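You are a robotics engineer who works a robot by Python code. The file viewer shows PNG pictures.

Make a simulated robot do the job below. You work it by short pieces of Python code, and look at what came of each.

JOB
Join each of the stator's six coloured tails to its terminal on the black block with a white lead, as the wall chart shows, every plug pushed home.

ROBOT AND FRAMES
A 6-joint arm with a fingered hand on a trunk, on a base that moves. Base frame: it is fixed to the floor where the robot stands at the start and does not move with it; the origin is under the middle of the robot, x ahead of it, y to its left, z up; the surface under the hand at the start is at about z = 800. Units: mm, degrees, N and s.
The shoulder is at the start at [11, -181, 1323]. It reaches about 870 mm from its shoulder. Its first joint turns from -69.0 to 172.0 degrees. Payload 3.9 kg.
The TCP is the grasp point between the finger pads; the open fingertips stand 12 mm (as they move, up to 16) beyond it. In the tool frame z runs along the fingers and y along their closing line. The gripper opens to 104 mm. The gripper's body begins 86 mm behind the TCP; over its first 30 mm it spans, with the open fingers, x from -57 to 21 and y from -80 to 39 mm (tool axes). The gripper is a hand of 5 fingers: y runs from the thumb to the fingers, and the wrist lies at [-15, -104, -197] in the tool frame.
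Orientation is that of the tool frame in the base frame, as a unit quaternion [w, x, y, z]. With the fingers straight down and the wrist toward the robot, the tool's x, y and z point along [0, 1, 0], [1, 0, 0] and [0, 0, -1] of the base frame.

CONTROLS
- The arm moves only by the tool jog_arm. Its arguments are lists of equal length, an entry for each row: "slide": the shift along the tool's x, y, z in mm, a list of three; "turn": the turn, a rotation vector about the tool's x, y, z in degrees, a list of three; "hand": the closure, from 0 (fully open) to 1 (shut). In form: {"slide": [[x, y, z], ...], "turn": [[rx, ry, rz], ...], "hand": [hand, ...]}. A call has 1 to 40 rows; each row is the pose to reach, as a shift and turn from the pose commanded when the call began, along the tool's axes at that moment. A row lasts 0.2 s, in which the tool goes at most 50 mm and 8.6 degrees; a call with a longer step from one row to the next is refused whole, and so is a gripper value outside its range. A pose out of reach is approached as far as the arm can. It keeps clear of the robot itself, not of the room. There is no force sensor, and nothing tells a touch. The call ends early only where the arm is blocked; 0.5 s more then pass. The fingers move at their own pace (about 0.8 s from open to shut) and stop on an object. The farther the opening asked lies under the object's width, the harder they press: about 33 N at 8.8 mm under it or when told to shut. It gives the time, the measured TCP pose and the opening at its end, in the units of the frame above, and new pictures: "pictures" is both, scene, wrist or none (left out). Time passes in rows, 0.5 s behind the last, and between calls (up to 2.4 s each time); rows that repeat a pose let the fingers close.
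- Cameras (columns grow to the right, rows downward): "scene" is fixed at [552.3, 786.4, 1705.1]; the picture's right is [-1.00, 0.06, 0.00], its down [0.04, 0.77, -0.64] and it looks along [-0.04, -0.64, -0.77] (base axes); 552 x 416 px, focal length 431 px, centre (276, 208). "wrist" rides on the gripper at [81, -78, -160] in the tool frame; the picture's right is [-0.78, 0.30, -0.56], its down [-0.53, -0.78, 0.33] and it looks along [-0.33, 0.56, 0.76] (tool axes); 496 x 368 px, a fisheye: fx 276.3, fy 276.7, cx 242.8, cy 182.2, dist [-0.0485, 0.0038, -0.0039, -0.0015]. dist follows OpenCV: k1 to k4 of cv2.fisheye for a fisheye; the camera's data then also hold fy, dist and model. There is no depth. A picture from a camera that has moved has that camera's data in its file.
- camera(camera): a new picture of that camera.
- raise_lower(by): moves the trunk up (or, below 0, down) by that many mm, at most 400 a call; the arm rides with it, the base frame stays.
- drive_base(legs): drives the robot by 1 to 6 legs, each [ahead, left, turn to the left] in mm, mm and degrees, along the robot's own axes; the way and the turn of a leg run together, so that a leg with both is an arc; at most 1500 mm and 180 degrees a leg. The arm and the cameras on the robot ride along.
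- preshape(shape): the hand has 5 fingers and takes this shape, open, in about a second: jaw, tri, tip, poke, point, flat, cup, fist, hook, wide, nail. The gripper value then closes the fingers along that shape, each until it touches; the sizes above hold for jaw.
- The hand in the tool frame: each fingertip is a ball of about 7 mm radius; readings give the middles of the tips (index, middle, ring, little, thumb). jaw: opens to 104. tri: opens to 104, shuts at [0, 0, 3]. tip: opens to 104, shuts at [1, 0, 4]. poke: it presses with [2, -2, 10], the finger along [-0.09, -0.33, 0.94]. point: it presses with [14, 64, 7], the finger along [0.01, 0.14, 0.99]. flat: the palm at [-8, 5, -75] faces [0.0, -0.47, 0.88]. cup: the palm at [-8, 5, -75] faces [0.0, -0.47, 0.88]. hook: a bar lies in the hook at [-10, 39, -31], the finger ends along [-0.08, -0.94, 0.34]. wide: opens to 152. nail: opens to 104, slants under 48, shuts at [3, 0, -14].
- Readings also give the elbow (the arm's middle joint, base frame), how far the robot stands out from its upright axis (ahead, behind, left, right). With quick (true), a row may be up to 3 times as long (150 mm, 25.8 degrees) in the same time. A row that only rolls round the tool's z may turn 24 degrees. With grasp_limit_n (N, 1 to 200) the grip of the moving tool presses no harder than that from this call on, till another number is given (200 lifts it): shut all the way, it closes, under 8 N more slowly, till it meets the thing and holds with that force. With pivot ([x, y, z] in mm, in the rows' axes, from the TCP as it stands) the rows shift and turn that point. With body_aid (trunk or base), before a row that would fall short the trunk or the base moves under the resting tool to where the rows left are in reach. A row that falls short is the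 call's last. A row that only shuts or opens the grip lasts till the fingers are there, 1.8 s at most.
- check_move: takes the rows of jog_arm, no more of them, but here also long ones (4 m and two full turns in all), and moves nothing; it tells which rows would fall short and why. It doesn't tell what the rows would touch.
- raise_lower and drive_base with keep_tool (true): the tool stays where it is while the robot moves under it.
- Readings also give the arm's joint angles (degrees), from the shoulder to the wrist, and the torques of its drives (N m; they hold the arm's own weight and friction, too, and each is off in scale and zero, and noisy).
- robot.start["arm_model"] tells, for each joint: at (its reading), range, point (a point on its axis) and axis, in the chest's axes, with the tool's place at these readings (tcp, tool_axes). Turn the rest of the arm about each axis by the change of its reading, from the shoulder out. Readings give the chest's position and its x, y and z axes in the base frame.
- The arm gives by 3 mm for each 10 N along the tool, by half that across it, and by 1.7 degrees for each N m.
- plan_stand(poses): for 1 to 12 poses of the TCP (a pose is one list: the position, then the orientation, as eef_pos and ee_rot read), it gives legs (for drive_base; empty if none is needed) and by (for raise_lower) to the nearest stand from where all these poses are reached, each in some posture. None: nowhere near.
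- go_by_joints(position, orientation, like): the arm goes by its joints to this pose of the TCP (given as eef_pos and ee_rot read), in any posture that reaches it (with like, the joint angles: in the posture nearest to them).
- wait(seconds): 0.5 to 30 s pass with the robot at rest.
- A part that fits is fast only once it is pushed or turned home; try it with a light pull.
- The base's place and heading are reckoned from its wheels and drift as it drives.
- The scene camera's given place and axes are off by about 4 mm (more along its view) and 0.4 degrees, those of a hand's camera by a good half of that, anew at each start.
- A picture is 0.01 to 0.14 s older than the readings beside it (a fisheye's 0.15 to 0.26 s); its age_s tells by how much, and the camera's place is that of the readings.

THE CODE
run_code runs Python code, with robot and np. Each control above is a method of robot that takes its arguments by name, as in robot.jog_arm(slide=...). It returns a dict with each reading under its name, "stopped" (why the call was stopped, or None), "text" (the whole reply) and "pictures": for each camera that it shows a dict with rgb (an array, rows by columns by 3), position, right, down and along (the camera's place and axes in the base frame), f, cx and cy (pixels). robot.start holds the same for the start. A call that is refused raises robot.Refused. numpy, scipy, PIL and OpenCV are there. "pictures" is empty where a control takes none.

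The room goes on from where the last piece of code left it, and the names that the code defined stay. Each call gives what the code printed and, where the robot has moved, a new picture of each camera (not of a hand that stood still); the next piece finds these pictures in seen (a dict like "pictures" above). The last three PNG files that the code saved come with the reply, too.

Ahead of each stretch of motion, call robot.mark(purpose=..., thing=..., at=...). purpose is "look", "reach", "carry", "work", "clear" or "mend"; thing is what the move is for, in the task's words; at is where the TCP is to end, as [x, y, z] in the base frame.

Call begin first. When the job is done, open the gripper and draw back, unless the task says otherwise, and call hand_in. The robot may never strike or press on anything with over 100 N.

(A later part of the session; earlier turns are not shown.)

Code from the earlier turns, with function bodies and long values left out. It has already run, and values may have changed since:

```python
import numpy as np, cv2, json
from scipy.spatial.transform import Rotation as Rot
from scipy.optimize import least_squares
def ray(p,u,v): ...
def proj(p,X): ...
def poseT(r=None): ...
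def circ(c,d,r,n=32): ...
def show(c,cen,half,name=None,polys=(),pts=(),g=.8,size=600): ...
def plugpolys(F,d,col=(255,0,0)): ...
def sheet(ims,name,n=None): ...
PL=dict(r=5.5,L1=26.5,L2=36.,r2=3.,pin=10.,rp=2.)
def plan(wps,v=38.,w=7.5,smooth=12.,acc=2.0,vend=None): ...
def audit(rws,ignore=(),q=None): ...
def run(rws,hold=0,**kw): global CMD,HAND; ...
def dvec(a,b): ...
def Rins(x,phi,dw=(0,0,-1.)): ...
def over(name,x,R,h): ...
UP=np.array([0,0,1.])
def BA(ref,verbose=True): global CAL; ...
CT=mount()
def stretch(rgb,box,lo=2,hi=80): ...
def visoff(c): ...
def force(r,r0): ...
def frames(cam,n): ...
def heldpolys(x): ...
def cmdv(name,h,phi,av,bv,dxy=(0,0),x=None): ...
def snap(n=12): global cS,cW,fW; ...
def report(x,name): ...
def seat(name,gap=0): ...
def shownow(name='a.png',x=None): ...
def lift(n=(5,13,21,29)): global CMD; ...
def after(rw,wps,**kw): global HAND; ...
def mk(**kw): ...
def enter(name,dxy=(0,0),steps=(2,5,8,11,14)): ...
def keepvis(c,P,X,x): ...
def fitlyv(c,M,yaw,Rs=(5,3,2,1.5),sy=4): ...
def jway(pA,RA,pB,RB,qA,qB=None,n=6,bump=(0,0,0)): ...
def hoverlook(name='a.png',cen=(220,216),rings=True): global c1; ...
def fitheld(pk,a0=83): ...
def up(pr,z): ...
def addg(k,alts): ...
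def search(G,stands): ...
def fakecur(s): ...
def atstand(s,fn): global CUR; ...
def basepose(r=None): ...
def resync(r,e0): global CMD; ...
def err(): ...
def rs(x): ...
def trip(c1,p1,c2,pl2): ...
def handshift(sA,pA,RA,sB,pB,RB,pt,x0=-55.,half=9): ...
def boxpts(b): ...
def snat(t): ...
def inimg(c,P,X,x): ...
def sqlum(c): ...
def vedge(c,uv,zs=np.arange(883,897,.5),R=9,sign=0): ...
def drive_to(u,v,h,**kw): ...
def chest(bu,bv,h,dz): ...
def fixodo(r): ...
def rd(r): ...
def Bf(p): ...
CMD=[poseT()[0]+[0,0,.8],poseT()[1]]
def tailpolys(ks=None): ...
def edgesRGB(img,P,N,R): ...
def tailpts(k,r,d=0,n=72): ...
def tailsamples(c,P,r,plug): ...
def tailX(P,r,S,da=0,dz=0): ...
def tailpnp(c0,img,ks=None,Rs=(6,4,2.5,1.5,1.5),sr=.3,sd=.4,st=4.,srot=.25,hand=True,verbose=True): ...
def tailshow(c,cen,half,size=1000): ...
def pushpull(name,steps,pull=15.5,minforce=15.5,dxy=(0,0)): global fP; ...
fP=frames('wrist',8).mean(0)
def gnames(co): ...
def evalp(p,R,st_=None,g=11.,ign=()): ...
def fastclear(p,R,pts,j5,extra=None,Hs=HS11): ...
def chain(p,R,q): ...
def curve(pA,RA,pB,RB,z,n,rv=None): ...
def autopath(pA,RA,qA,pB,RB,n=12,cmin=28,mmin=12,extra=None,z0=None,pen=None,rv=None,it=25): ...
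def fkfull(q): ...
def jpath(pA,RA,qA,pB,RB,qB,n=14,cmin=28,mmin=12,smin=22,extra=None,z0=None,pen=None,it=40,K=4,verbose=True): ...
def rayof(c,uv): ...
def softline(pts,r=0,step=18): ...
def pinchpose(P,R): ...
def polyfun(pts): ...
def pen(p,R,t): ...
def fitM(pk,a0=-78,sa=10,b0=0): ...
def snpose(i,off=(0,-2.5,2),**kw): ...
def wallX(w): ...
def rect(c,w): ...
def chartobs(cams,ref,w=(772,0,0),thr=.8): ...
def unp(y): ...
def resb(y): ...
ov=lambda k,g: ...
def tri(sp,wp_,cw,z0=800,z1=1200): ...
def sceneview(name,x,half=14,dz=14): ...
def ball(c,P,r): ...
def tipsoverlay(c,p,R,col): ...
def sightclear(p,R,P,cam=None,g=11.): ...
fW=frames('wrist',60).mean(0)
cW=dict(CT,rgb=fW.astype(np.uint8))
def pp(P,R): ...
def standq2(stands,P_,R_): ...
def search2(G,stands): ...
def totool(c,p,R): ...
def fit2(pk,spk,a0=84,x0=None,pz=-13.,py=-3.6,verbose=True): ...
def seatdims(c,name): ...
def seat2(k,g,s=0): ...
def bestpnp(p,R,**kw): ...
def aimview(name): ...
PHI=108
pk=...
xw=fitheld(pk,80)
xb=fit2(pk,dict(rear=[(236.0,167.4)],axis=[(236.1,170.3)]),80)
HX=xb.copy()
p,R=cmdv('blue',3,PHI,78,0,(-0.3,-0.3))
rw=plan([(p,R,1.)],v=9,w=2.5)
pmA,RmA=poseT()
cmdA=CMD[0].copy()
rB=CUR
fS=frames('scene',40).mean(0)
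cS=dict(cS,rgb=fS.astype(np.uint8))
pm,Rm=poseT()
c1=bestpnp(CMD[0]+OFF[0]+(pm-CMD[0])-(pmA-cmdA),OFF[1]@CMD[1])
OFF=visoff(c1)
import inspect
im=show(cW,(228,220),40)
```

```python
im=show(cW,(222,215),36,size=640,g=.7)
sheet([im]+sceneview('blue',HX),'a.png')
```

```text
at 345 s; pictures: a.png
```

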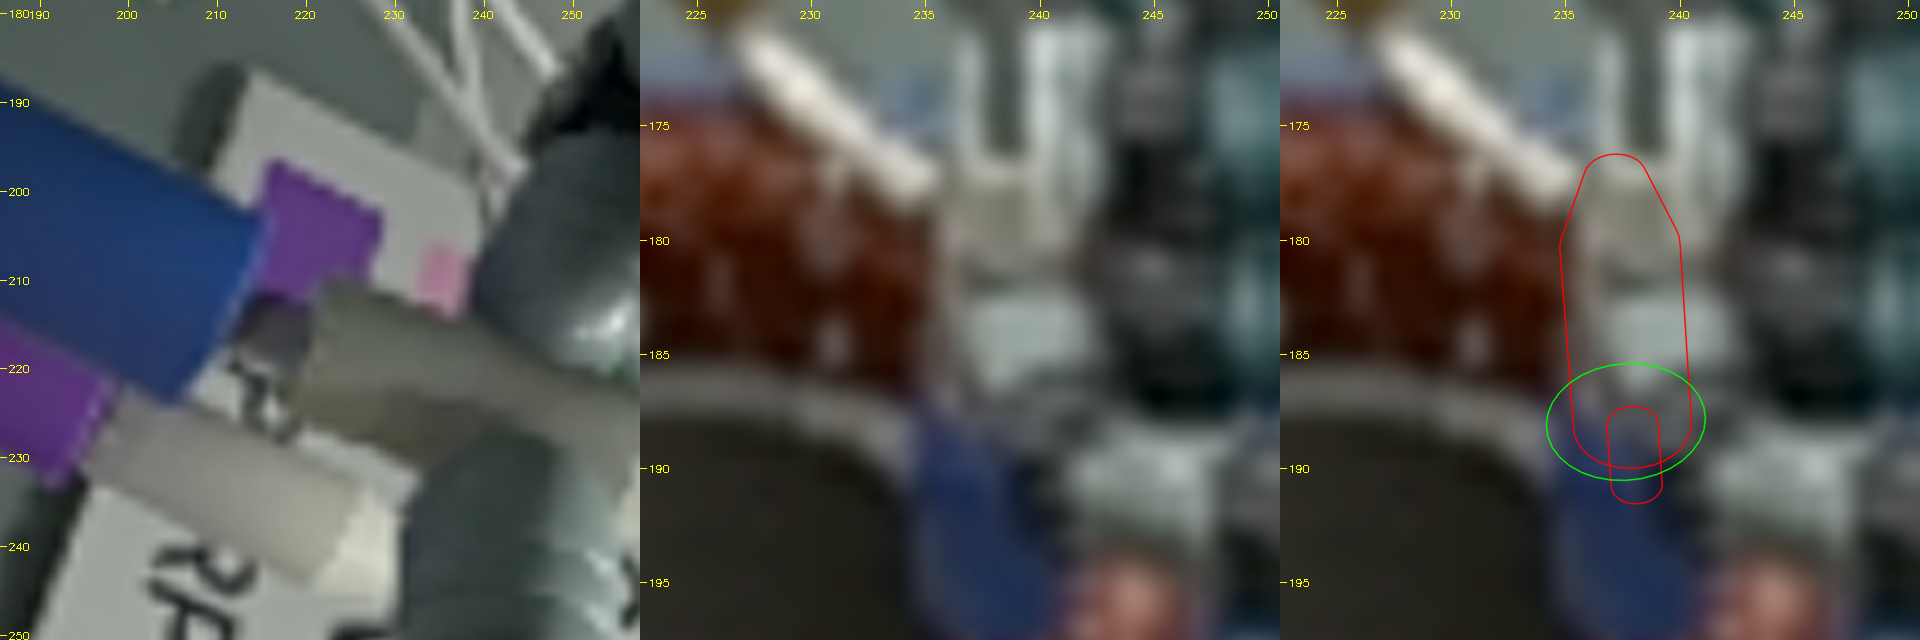

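```python
pushpull('blue',(2,5,8,11,14,16),pull=18,minforce=17.5,dxy=(0.3,0))
snap(12)
sheet([show(dict(CT,rgb=fP.astype(np.uint8)),(222,215),36,size=640,g=.7),show(cW,(222,215),36,size=640,g=.7)],'a.png')
```

```text
t 346.4 T [ 575.12  239.96 1001.7 ] gap 3.6 q [  23.3   37.4   91.7   68.9  -35.6 -112.6] stop None
   meas-cmd [ 1.56  0.93 18.36] rot [ 0.5  -1.2  -0.15] tips [3.8, 8.4, -12.9] [-2.8, -11.1, -15.9] tau [-1.72  5.45 -3.37 -0.03 -3.45  0.59]
travel 6.199999999999932 force (23.1, array([-1.63,  0.18, 23.49]))
t 347.5 T [ 577.03  240.64 1004.3 ] gap 3.7 q [  23.4   37.7   92.8   67.1  -36.9 -110. ] stop None
   meas-cmd [3.47 1.61 2.96] rot [-0.04 -0.16 -0.37] tips [3.8, 8.4, -12.9] [-0.8, -10.7, -16.5] tau [12.4   9.55  6.26 -0.31  0.51  0.01]
rose 2.599999999999909 force (1.5, array([ 0.12, -0.13,  1.48]))
at 348 s; pictures: scene, wrist, a.png
```

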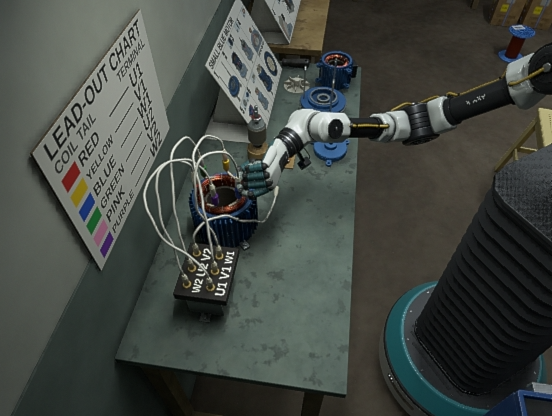

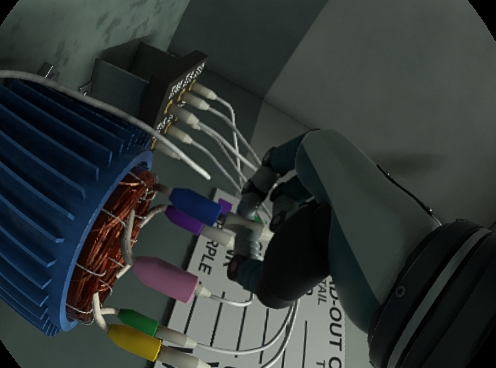

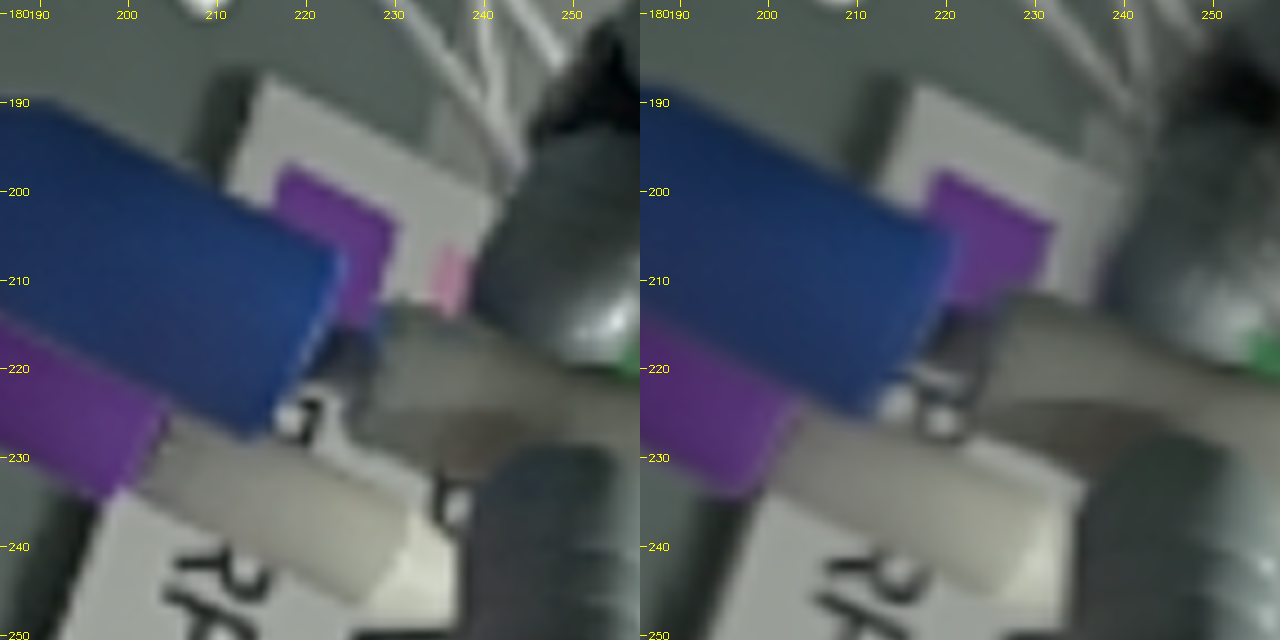

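```python
snap(40)
sheet([show(cW,(232,220),30,size=900,g=.6),show(cS,proj(cS,CAL['pts']['blue']+[0,0,14]),16,size=900,g=.7)],'a.png')
```

```text
at 348 s; pictures: a.png
```

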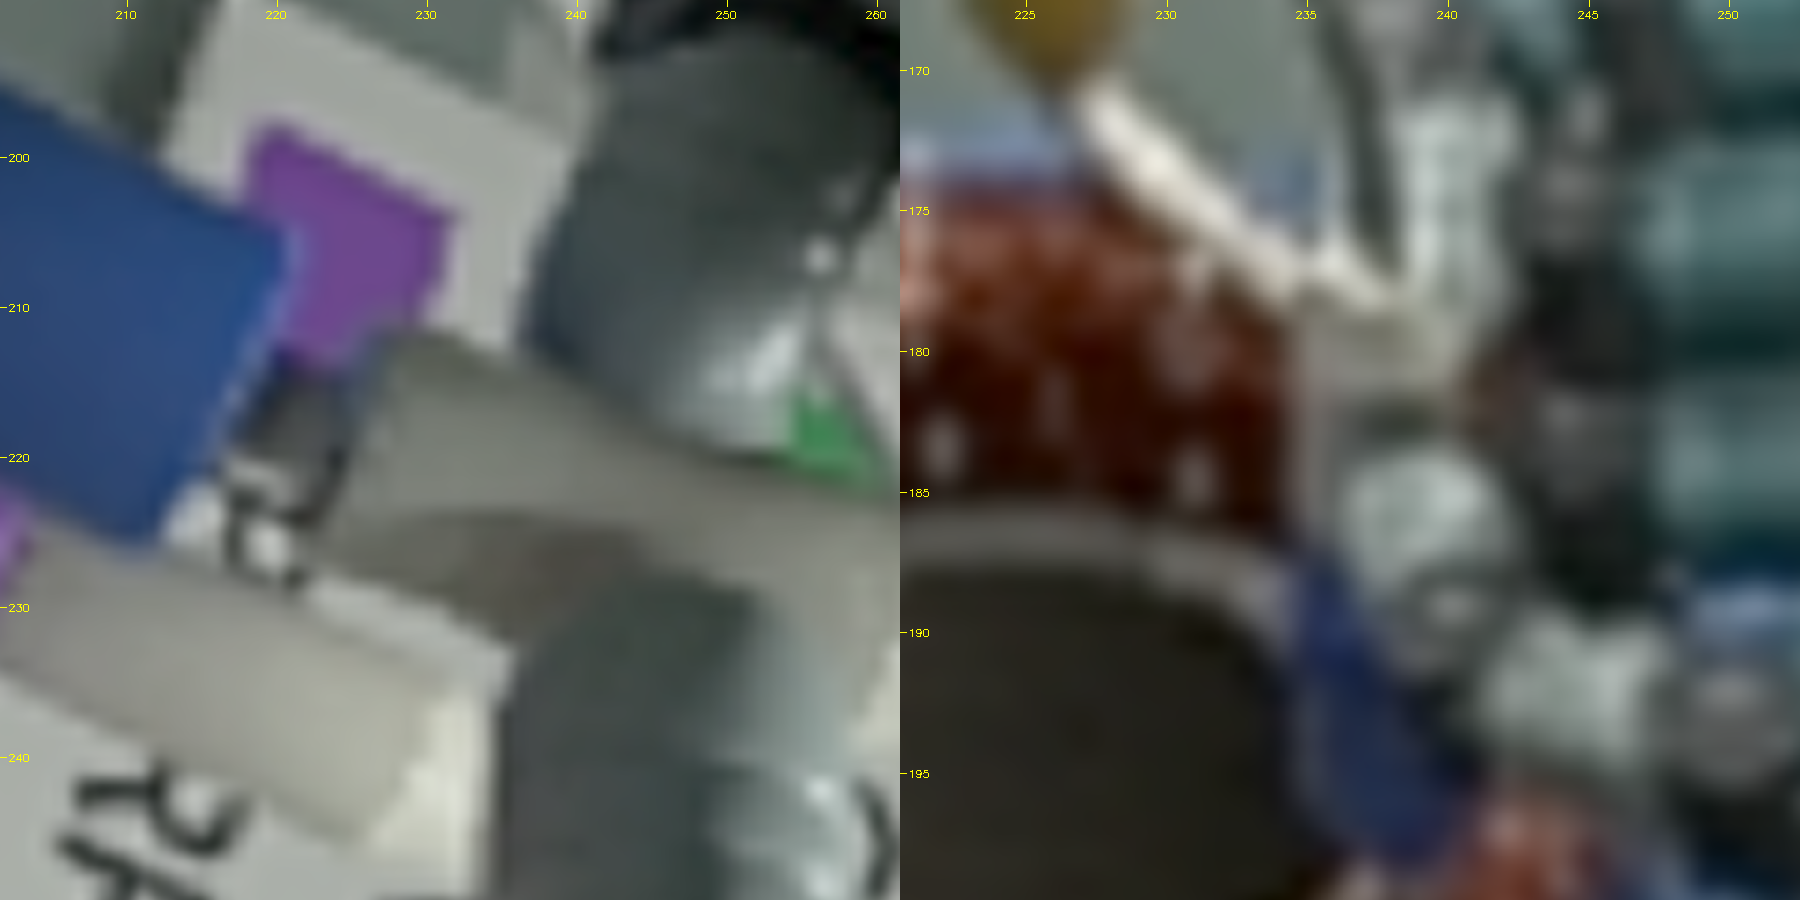

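```python
pm,Rm=poseT()
c1=bestpnp(pm+[-1,-2,2],Rm)
OFFn=visoff(c1);print(OFFn[0],Rot.from_matrix(OFFn[1]).as_rotvec(degrees=True) if 'Rot' in globals() else '')
d=tailpnp.d['blue']
sheet([show(c1,(232,220),40,size=900,g=.6,polys=[(circ(CAL['pts']['blue']+d,UP,7.9),(0,255,0)),(np.array([CAL['pts']['blue']+d+[0,0,z] for z in (-10,45)]),(0,255,255))]+plugpolys(CAL['pts']['blue']+d+[0,0,4.7],-UP)+seat('purple',1.8)),
 show(cS,proj(cS,CAL['pts']['blue']+[0,0,14]),16,size=900,g=.7,polys=[(circ(CAL['pts']['blue'],UP,7.9),(0,255,0))]+plugpolys(CAL['pts']['blue']+[0,0,4.7],-UP))],'a.png')
```

```text
0 154 [ 2.74 -0.82  4.82]
-1.5 140 [ 2.79 -0.7   4.35]
1.5 154 [ 2.66 -0.8   4.84]
-3 139 [ 2.78 -0.58  3.09]
tails [ 0.2  -0.46  0.04  0.1   0.27  0.09] r 7.96 {'purple': (array([-0.03,  0.01,  0.04]), 16), 'red': (array([-0., -0., -0.]), 0), 'green': (array([ 0.05, -0.15, -0.  ]), 19), 'yellow': (array([-0.19,  0.21,  0.17]), 36), 'pink': (array([ 0.05, -0.08, -0.14]), 34), 'blue': (array([ 0.11,  0.04, -0.07]), 34)} rms 0.24 sd [0.71 0.46 0.27]
[ 2.74 -0.82  4.82] [ 0.06  0.11 -0.28]
at 348 s; pictures: a.png
```

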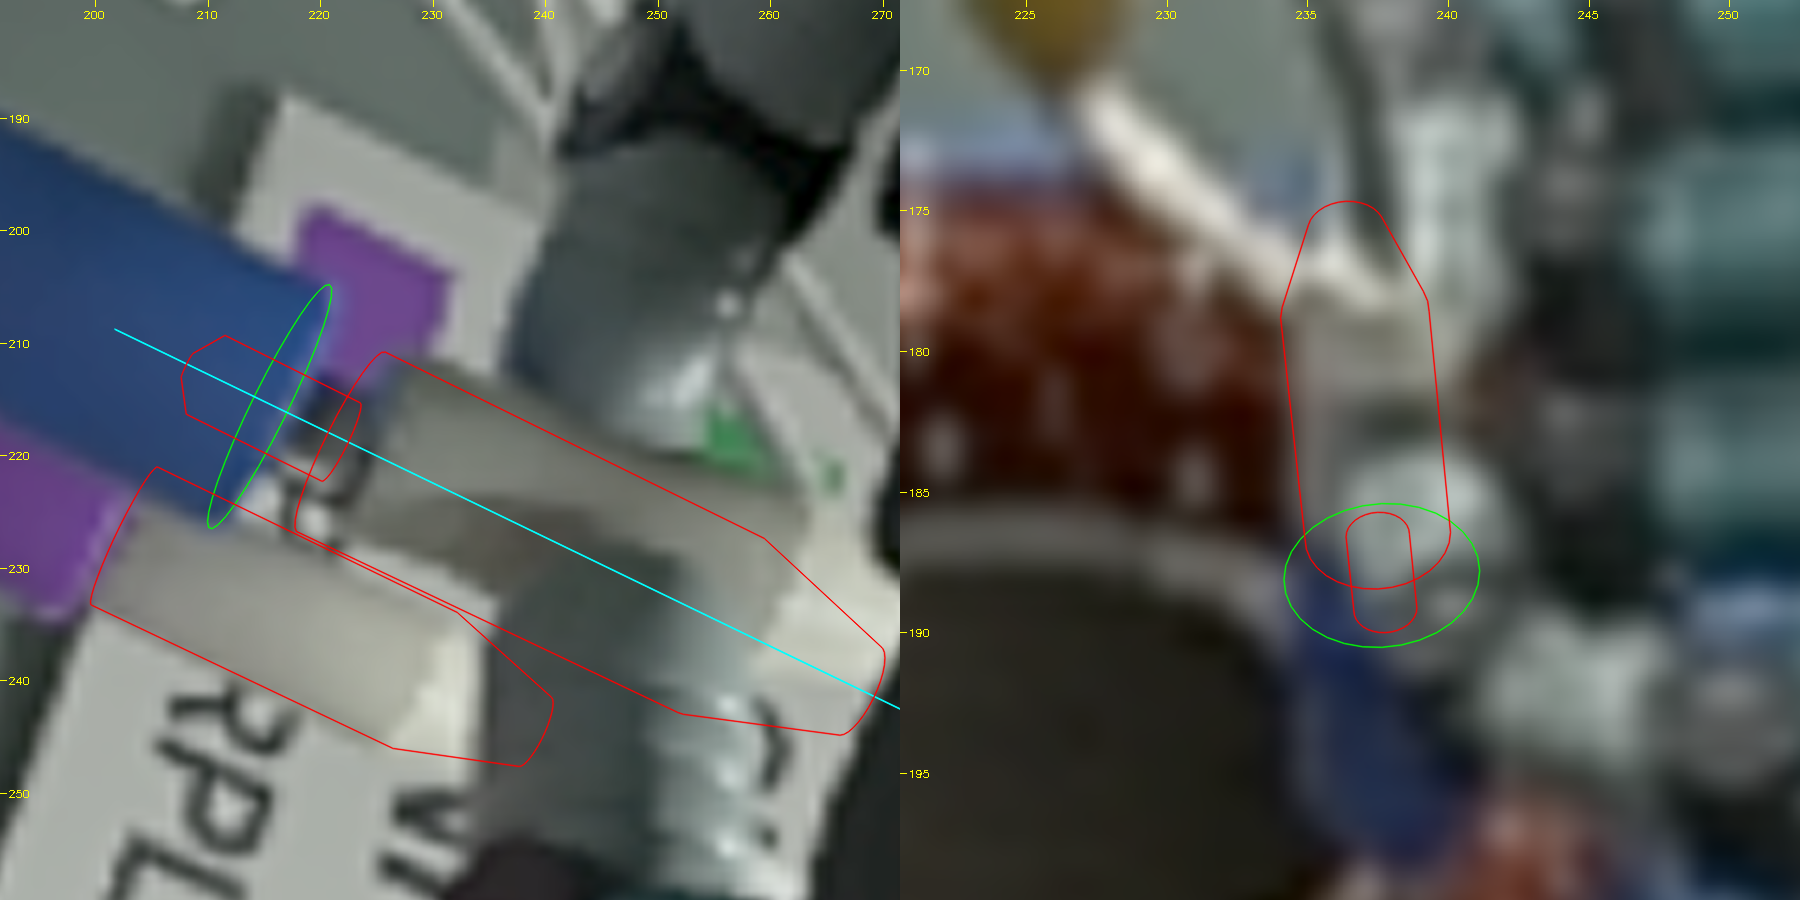

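```python
OFF=OFFn
pk=mk(side=[(231,212.5),(240,216.3),(250,220.3),(260,223.3),(225,228.2),(231,230.3),(235,232)],rim=[(226.2,213),(223.6,219.5)],rim2=[(263,226),(261,232),(258,238)])
x=fit2(pk,dict(rear=[(237.3,177.9)],side=[(234.4,181),(234.5,185)]),a0=80)
report(x,'blue')
pv,Rv=CMD[0]+OFF[0],OFF[1]@CMD[1]
print('face',pv+Rv@x[:3]-CAL['pts']['blue'], 'tool axes',Rv.T.round(2))
sheet([show(c1,(240,222),36,size=640,g=.6,polys=plugpolys(pv+Rv@x[:3],Rv@dvec(*x[3:])))]+sceneview('blue',x),'a.png')
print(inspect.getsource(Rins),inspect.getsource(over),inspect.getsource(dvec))
```

```text
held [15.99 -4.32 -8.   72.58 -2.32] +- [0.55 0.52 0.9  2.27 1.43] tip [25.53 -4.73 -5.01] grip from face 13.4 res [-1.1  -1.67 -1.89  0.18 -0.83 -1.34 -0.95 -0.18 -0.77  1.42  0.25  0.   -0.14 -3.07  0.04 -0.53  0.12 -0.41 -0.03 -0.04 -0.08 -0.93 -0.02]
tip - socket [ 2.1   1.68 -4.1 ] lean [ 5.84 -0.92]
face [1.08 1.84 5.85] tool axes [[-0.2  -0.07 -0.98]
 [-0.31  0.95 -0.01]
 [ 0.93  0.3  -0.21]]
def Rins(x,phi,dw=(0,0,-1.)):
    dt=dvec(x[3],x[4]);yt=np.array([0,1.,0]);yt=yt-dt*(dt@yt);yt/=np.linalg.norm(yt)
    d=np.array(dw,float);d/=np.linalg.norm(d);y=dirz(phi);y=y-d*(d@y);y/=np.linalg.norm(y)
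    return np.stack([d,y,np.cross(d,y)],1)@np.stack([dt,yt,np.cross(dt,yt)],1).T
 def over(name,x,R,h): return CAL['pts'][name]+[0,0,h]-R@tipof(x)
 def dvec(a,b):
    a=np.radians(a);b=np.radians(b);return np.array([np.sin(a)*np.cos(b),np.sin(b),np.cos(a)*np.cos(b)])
at 348 s; pictures: a.png
```

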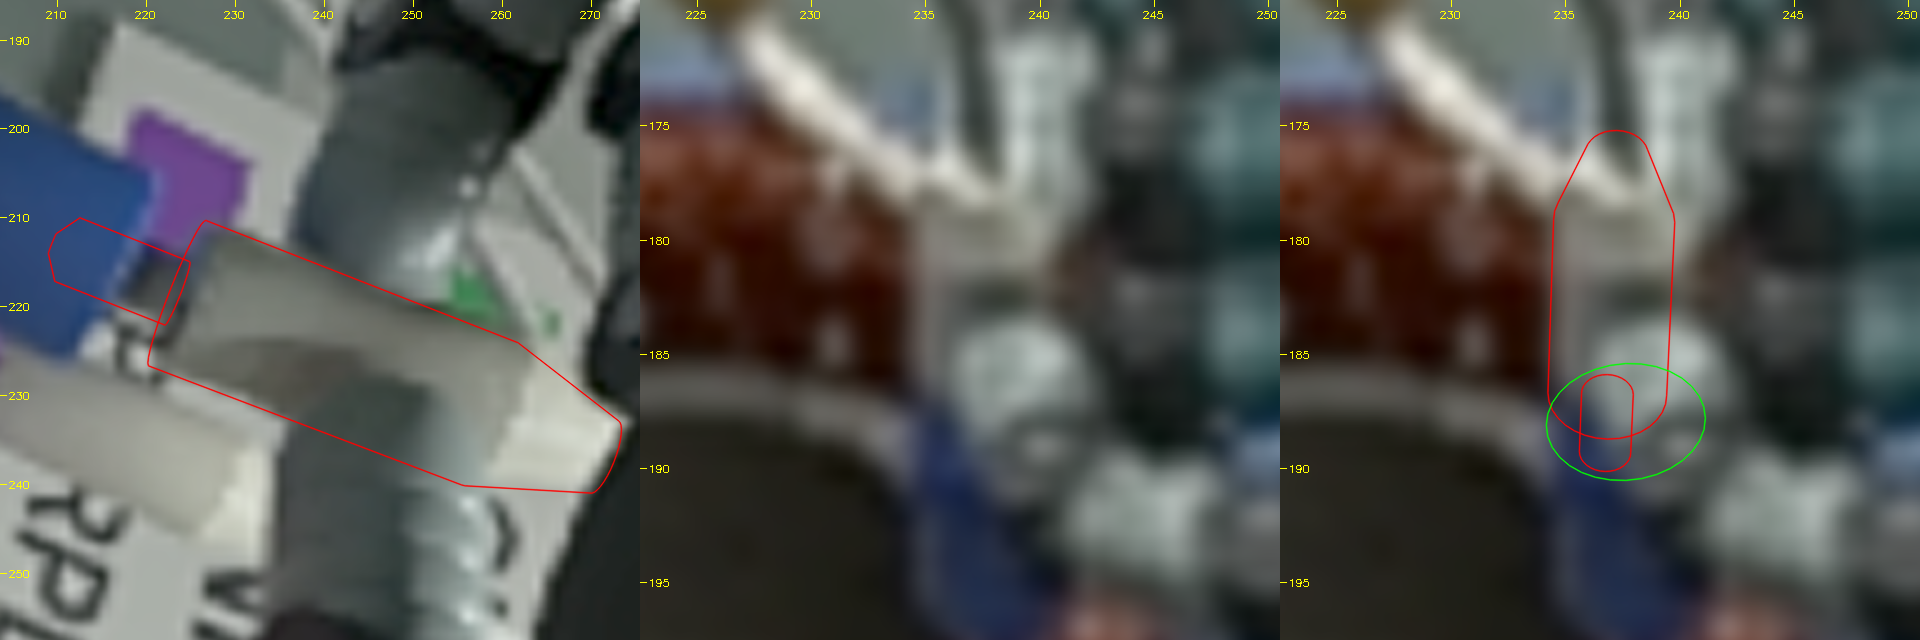

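```python
S0=CAL['pts']['blue']+tailpnp.d['blue']
def fitsock(pk,spk,S0,c1,sm=.4):
    sg=dict(rear=.7,axis=.3,side=.4,tip=.4,pinside=.3)
    allp=[(c1,k,px,s) for _,k,px,s in pk]+[(cS,k,np.array(px)-[0,.3],sg[k]) for k,v in spk.items() for px in v]
    def geo(y):
        d=np.array([np.tan(np.radians(y[3])),np.tan(np.radians(y[4])),-1]);d/=np.linalg.norm(d)
        return S0+[y[0],y[1],0]-d*y[2],d
    def res(y):
        F,d=geo(y);o=[y[:2]/sm]
        for c,k,px,s in allp:
            if k in('side','pinside','axis'):
                oo,rr=ray(c,*px);n=np.cross(rr,d);n/=np.linalg.norm(n);dist=(F-oo)@n;mmpx=np.linalg.norm(F-oo)/c['f']
                o.append([((dist if k=='axis' else abs(dist)-(PL['r'] if k=='side' else PL['rp'])))/mmpx/s])
            elif k in('rim','rim2'):
                uv=proj(c,circ(F-d*(PL['L1'] if k=='rim2' else 0),d,PL['r'],360));i=np.linalg.norm(uv-px,axis=1).argmin();t=uv[(i+1)%360]-uv[i-1];t/=np.linalg.norm(t)
                o.append([(t[0]*(px[1]-uv[i,1])-t[1]*(px[0]-uv[i,0]))/s])
            else: o.append((proj(c,F+d*dict(tip=PL['pin'],face=0,rear=-PL['L2'])[k])-px)/s)
        return np.concatenate(o)
    so=least_squares(res,np.array([.1,.1,6,1,-3.]),loss='soft_l1',f_scale=2,diff_step=1e-2)
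    print('mouth,gap,pin lean',so.x,'+-',np.sqrt(np.diag(np.linalg.pinv(so.jac.T@so.jac))),so.fun)
    return geo(so.x)
F_,d_=fitsock(pk,dict(rear=[(237.3,177.9)],side=[(234.4,181),(234.5,185)]),S0,c1)
F2,d2=fitsock(pk,dict(side=[(234.4,181),(234.5,185)]),S0,c1)
sheet([show(c1,(240,222),36,size=900,g=.6,polys=plugpolys(F_,d_)),show(cS,proj(cS,CAL['pts']['blue']+[0,0,14]),16,size=900,g=.7,polys=plugpolys(F_,d_))],'a.png')
```

```text
mouth,gap,pin lean [ 0.15  0.31  6.35  2.33 -4.35] +- [0.34 0.34 0.3  1.36 1.46] [ 0.37  0.76 -1.09 -1.66 -1.86  0.23 -1.14 -1.57 -1.13 -1.47 -2.32  0.05 -1.87 -1.69 -0.94 -1.75 -0.23  0.32]
mouth,gap,pin lean [ 0.1   0.31  6.46  1.72 -4.7 ] +- [0.34 0.34 0.33 1.64 1.73] [ 0.25  0.78 -1.13 -1.62 -1.74  0.45 -1.08 -1.55 -1.14 -1.31 -2.24  0.05 -2.02 -1.79 -0.54  0.19]
at 348 s; pictures: a.png
```

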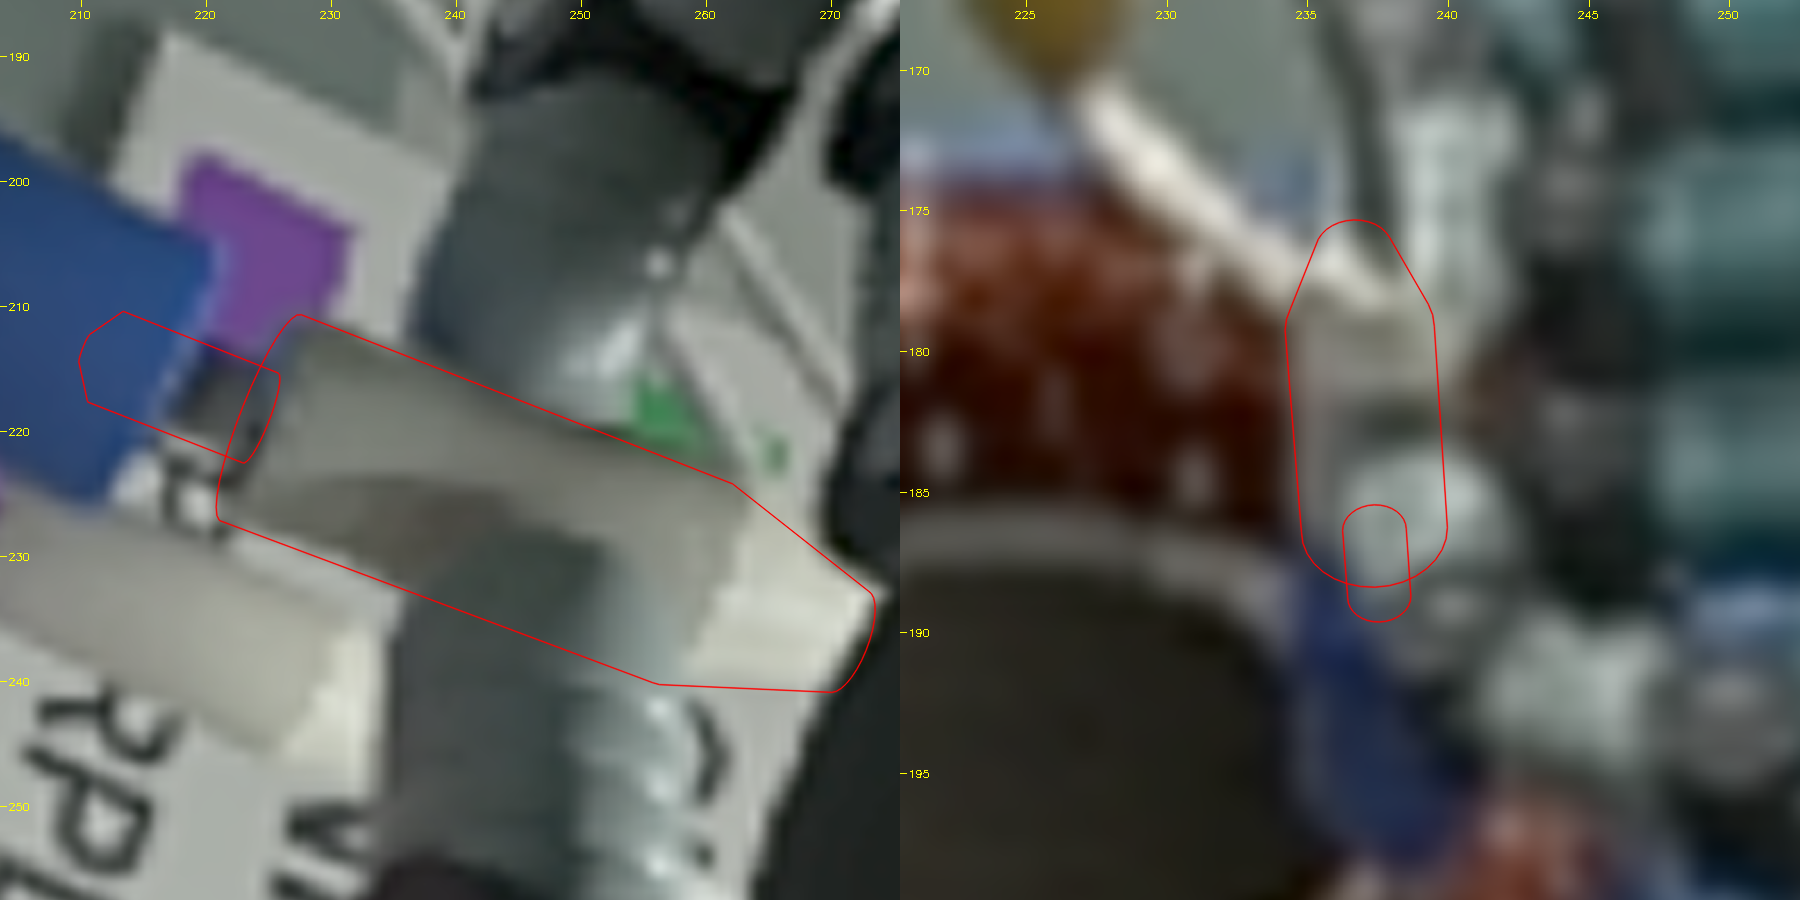

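```python
def rotabout(pivot,du,dv):
    # rear of the plug moves toward (du,dv) degrees
    rv=np.radians([-dv,du,0.]);Q=Rot.from_rotvec(rv).as_matrix();pv=pivot-OFF[0]
    return pv+Q@(CMD[0]-pv),Q@CMD[1]
p1,R1_=rotabout(S0,2.5,-5.5);ph,Rh=rotabout(S0,1.25,-2.75)
print(p1-CMD[0])
rw=[(ph-[0,0,.7],Rh,1.),(p1-[0,0,1.5],R1_,1.)]
audit(rw,ignore=('p_blue','t_blue'))
robot.mark(purpose='mend',thing='stand the plug upright in the blue tail',at=Bf(p1))
run(rw,grasp_limit_n=30);print(force(CUR,rB))
snap(40)
pm,Rm=poseT();c1=bestpnp(pm+[-1,-2,2],Rm);OFF=visoff(c1);S0=CAL['pts']['blue']+tailpnp.d['blue']
sheet([show(c1,(240,222),36,size=900,g=.6,polys=plugpolys(S0+[0,0,6],-UP)),show(cS,proj(cS,CAL['pts']['blue']+[0,0,14]),16,size=900,g=.7,polys=plugpolys(S0+[0,0,6],-UP))],'a.png')
```

```text
[ 0.87 -1.92  0.35]
2 rows; joint margins [87.87 32.16 51.91 87.5  80.51 60.16] end q [  21.87   39.84   91.41   76.5   -32.88 -111.84] | near: {'t_pink': (10.4, 'row1', 's17')}
t 349.2 T [ 577.78  237.84 1002.8 ] gap 4.0 q [  22.7   39.2   91.6   74.6  -33.4 -110.5] stop None
   meas-cmd [3.35 0.72 2.61] rot [ 0.19 -0.04 -0.21] tips [3.8, 8.4, -12.9] [-0.8, -10.7, -16.5] tau [10.44 10.91  5.08 -0.39  0.19  0.08]
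(3.7, array([2.19, 3.2 , 3.04]))
0 152 [ 2.17 -1.68  5.7 ]
-1.5 124 [ 2.25 -1.56  4.38]
1.5 153 [ 2.21 -1.66  5.73]
-3 119 [ 2.4  -1.48  1.19]
tails [-0.18 -0.37 -0.28  0.    0.16 -0.02] r 7.95 {'purple': (array([-0.06,  0.09, -0.01]), 18), 'red': (array([-0., -0.,  0.]), 0), 'green': (array([ 0.  , -0.07,  0.03]), 22), 'yellow': (array([-0.12,  0.19,  0.07]), 31), 'pink': (array([ 0.08, -0.16, -0.11]), 35), 'blue': (array([ 0.11, -0.04,  0.02]), 33)} rms 0.22 sd [0.72 0.46 0.28]
at 349 s; pictures: scene, wrist, a.png
```

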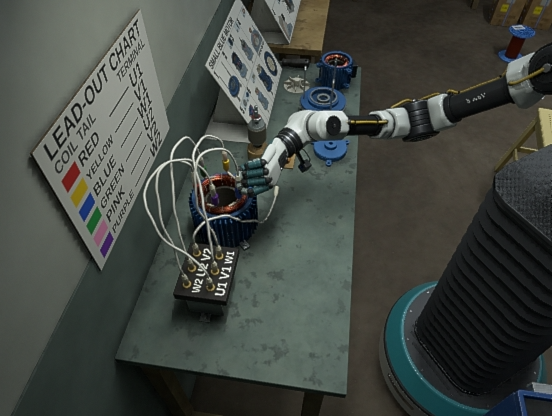

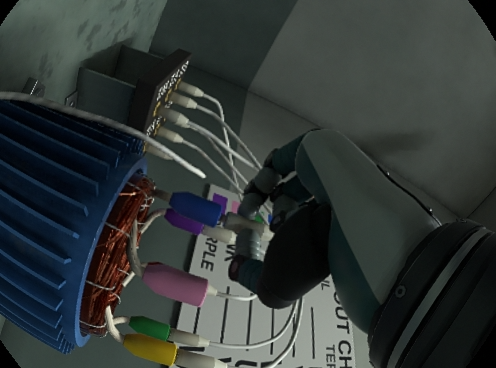

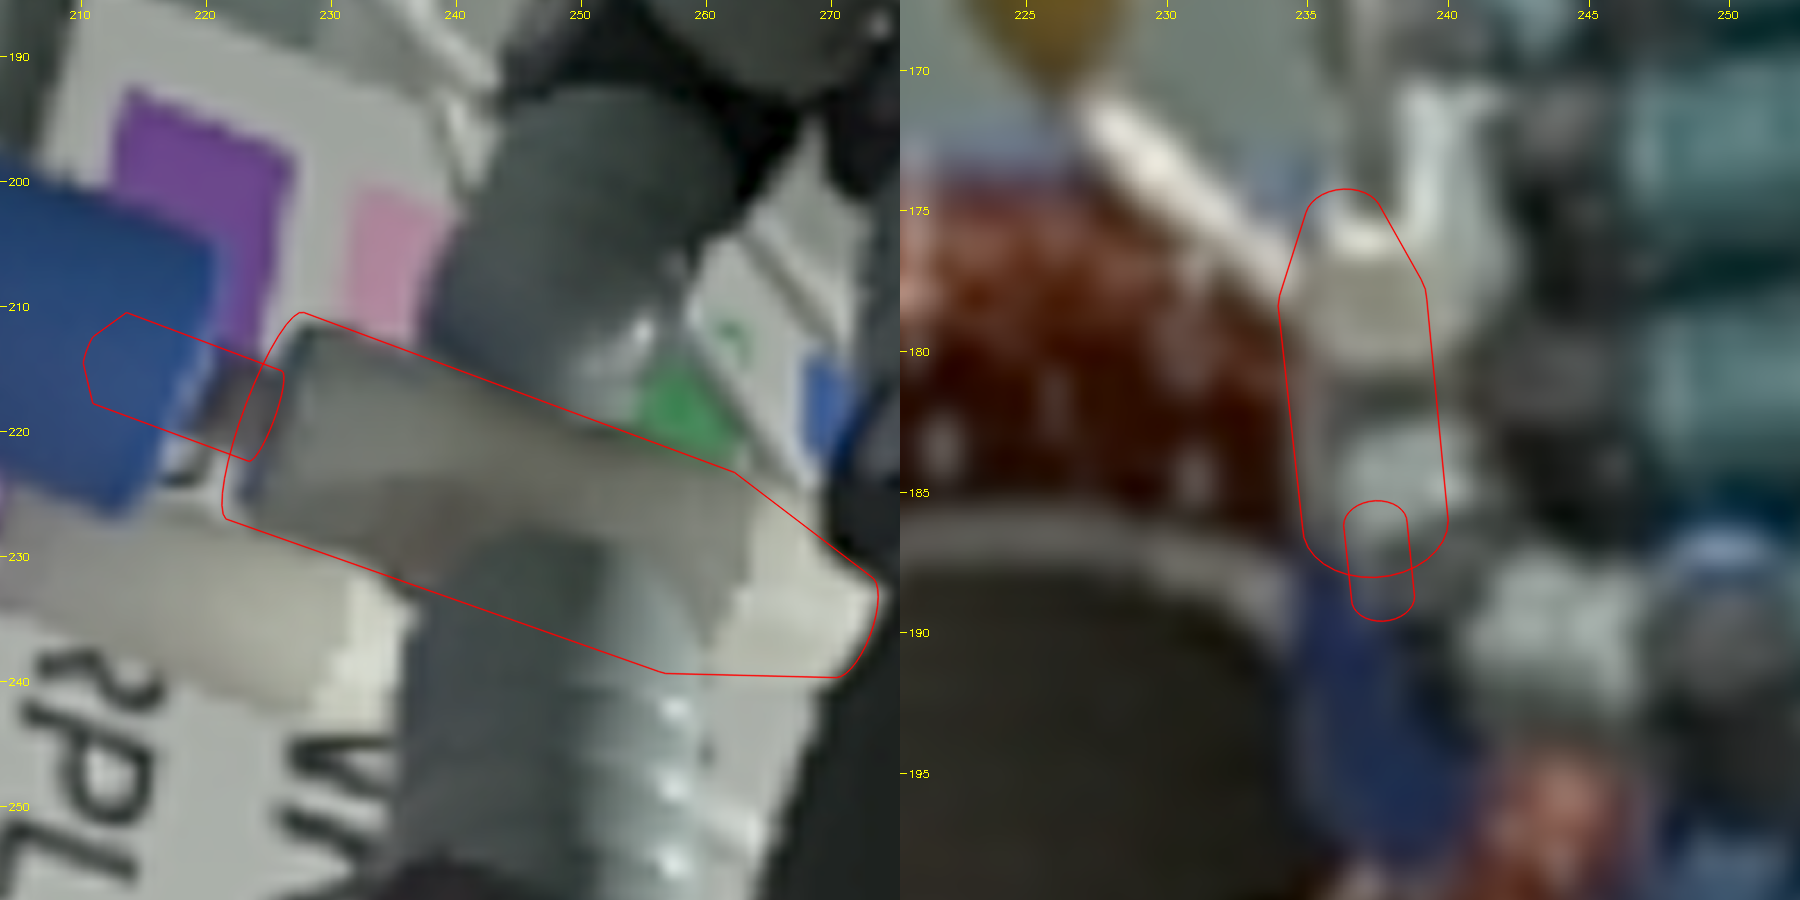

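```python
p2,R2=CMD[0].copy(),CMD[1].copy();z0=poseT()[0][2]
robot.mark(purpose='work',thing='push the plug home in blue',at=Bf(p2-[0,0,20]))
run([(p2-[0,0,z]+np.r_[1.6,0.2,0]*min(1,z/12),R2,1.) for z in (2.5,5.5,8.5,11.5,14,16)],grasp_limit_n=32)
print('travel',z0-poseT()[0][2],force(CUR,rB))
snap(30)
pm,Rm=poseT();c1=bestpnp(pm+[-1,-2,2],Rm);S0=CAL['pts']['blue']+tailpnp.d['blue']
sheet([show(c1,(240,222),36,size=900,g=.6,polys=plugpolys(S0+[0,0,1.8],-UP)),show(cS,proj(cS,CAL['pts']['blue']+[0,0,14]),16,size=900,g=.7,polys=plugpolys(S0+[0,0,1.8],-UP))],'a.png')
```

```text
t 350.8 T [578.36 239.07 996.6 ] gap 3.0 q [  22.9   38.6   89.8   76.8  -32.8 -113.9] stop None
   meas-cmd [ 2.32  1.76 12.41] rot [ 0.33 -0.59 -0.24] tips [3.5, 8.8, -13.3] [-3.4, -10.0, -17.2] tau [ 1.84  7.11 -1.35 -0.37 -2.22  0.35]
travel 6.199999999999932 (17.9, array([-1.54,  0.8 , 18.22]))
0 138 [ 1.13 -1.44 14.83]
-1.5 137 [ 1.03 -1.46 14.69]
1.5 139 [ 1.19 -1.41 14.86]
-3 99 [ 1.08 -1.27 11.24]
tails [-0.19 -1.14 -0.88  0.17  0.24  0.02] r 7.94 {'purple': (array([-0.01,  0.05, -0.03]), 21), 'red': (array([0., 0., 0.]), 0), 'green': (array([-0.02, -0.08,  0.06]), 20), 'yellow': (array([-0.16,  0.21,  0.11]), 26), 'pink': (array([ 0.1 , -0.16, -0.09]), 26), 'blue': (array([ 0.1 ,  0.03, -0.04]), 35)} rms 0.22 sd [0.71 0.45 0.31]
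at 351 s; pictures: scene, wrist, a.png
```

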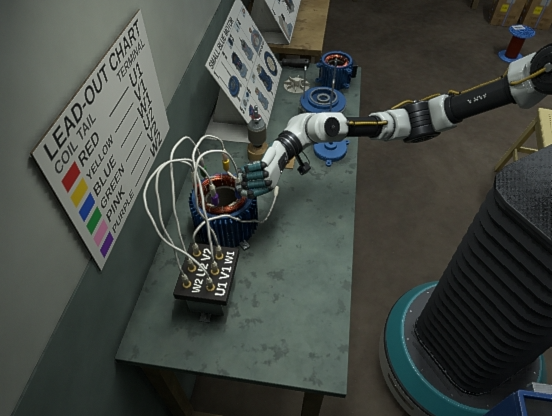

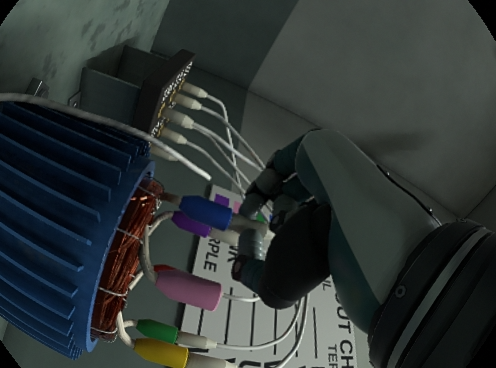

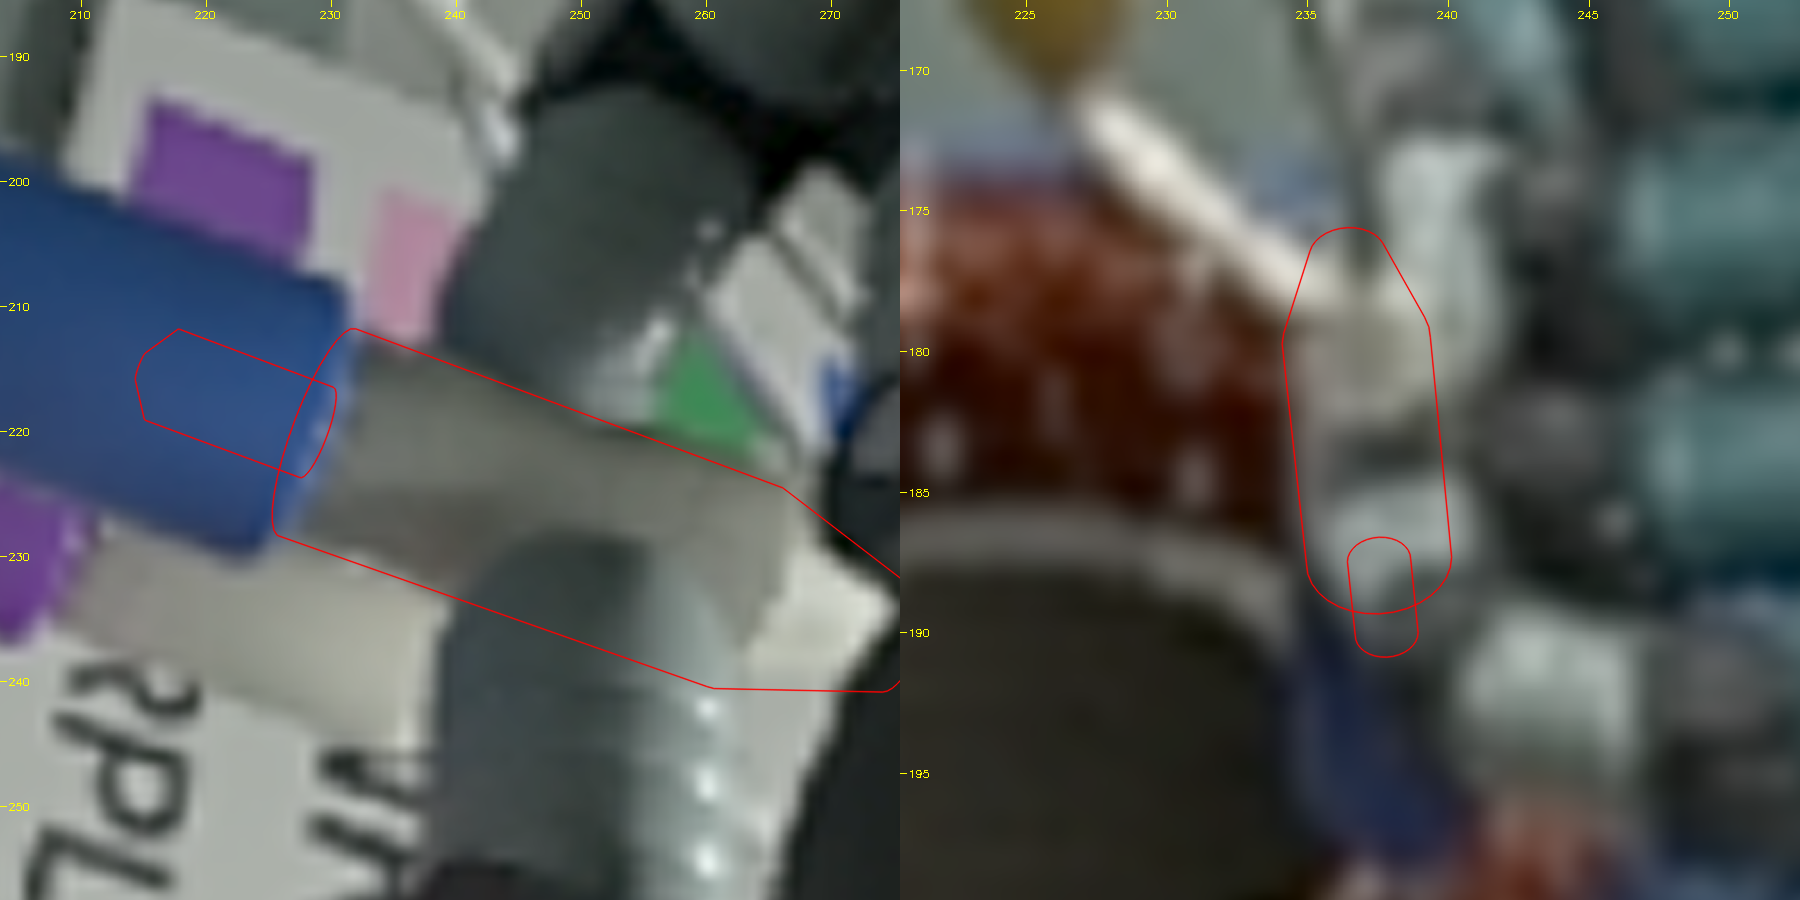

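```python
p2,R2=CMD[0].copy(),CMD[1].copy();z0=poseT()[0][2]
robot.mark(purpose='work',thing='push the plug home in blue',at=Bf(p2-[0,0,2.6]))
run([(p2-[0,0,2.6],R2,1.)]);z1=poseT()[0][2];print('travel',z0-z1,force(CUR,rB))
fP=frames('wrist',10).mean(0)
p2=CMD[0].copy();robot.mark(purpose='work',thing='light pull on the plug in blue',at=Bf(p2+[0,0,19]))
run([(p2+np.array([-1.4,0,19])*z,R2,1.) for z in (.33,.72,1)]);print('rose',poseT()[0][2]-z1,force(CUR,rB))
snap(30)
pm,Rm=poseT();c1=bestpnp(pm+[-1,-2,2],Rm);S0=CAL['pts']['blue']+tailpnp.d['blue']
sheet([show(dict(CT,rgb=fP.astype(np.uint8)),(240,222),36,size=900,g=.6),show(c1,(240,222),36,size=900,g=.6,polys=plugpolys(S0+[0,0,1.8],-UP))],'a.png')
```

```text
t 351.1 T [578.16 239.03 996.2 ] gap 2.7 q [  22.8   38.6   89.8   76.9  -32.6 -114.1] stop None
   meas-cmd [ 2.12  1.72 14.61] rot [ 0.37 -0.75 -0.24] tips [3.5, 8.8, -13.3] [-3.2, -10.3, -16.3] tau [-0.82  6.25 -2.12 -0.29 -2.74  0.45]
travel 0.39999999999997726 (20.9, array([ 0.11,  1.4 , 20.79]))
t 352.0 T [577.2  238.23 998.5 ] gap 2.6 q [  22.4   39.1   91.6   74.5  -33.4 -110.4] stop None
   meas-cmd [ 2.56  0.92 -2.09] rot [-0.07  0.32 -0.17] tips [3.5, 7.5, -13.3] [-1.4, -11.6, -15.0] tau [14.48 12.53  8.4  -0.51  1.33 -0.02]
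rose 2.2999999999999545 (-3.0, array([ 4.88,  4.72, -4.49]))
0 137 [ 2.2  -1.99 -0.25]
-1.5 138 [ 2.15 -2.01 -0.28]
1.5 138 [ 2.19 -2.   -0.23]
-3 130 [ 2.21 -1.85 -0.92]
tails [ 0.55 -0.89  1.44  0.12  0.19 -0.01] r 7.95 {'purple': (array([-0.06,  0.09, -0.01]), 19), 'red': (array([ 0., -0., -0.]), 0), 'green': (array([ 0.  , -0.07,  0.03]), 20), 'yellow': (array([-0.15,  0.16,  0.12]), 25), 'pink': (array([ 0.11, -0.2 , -0.1 ]), 28), 'blue': (array([ 0.08,  0.05, -0.06]), 36)} rms 0.22 sd [0.72 0.46 0.3 ]
at 352 s; pictures: scene, wrist, a.png
```

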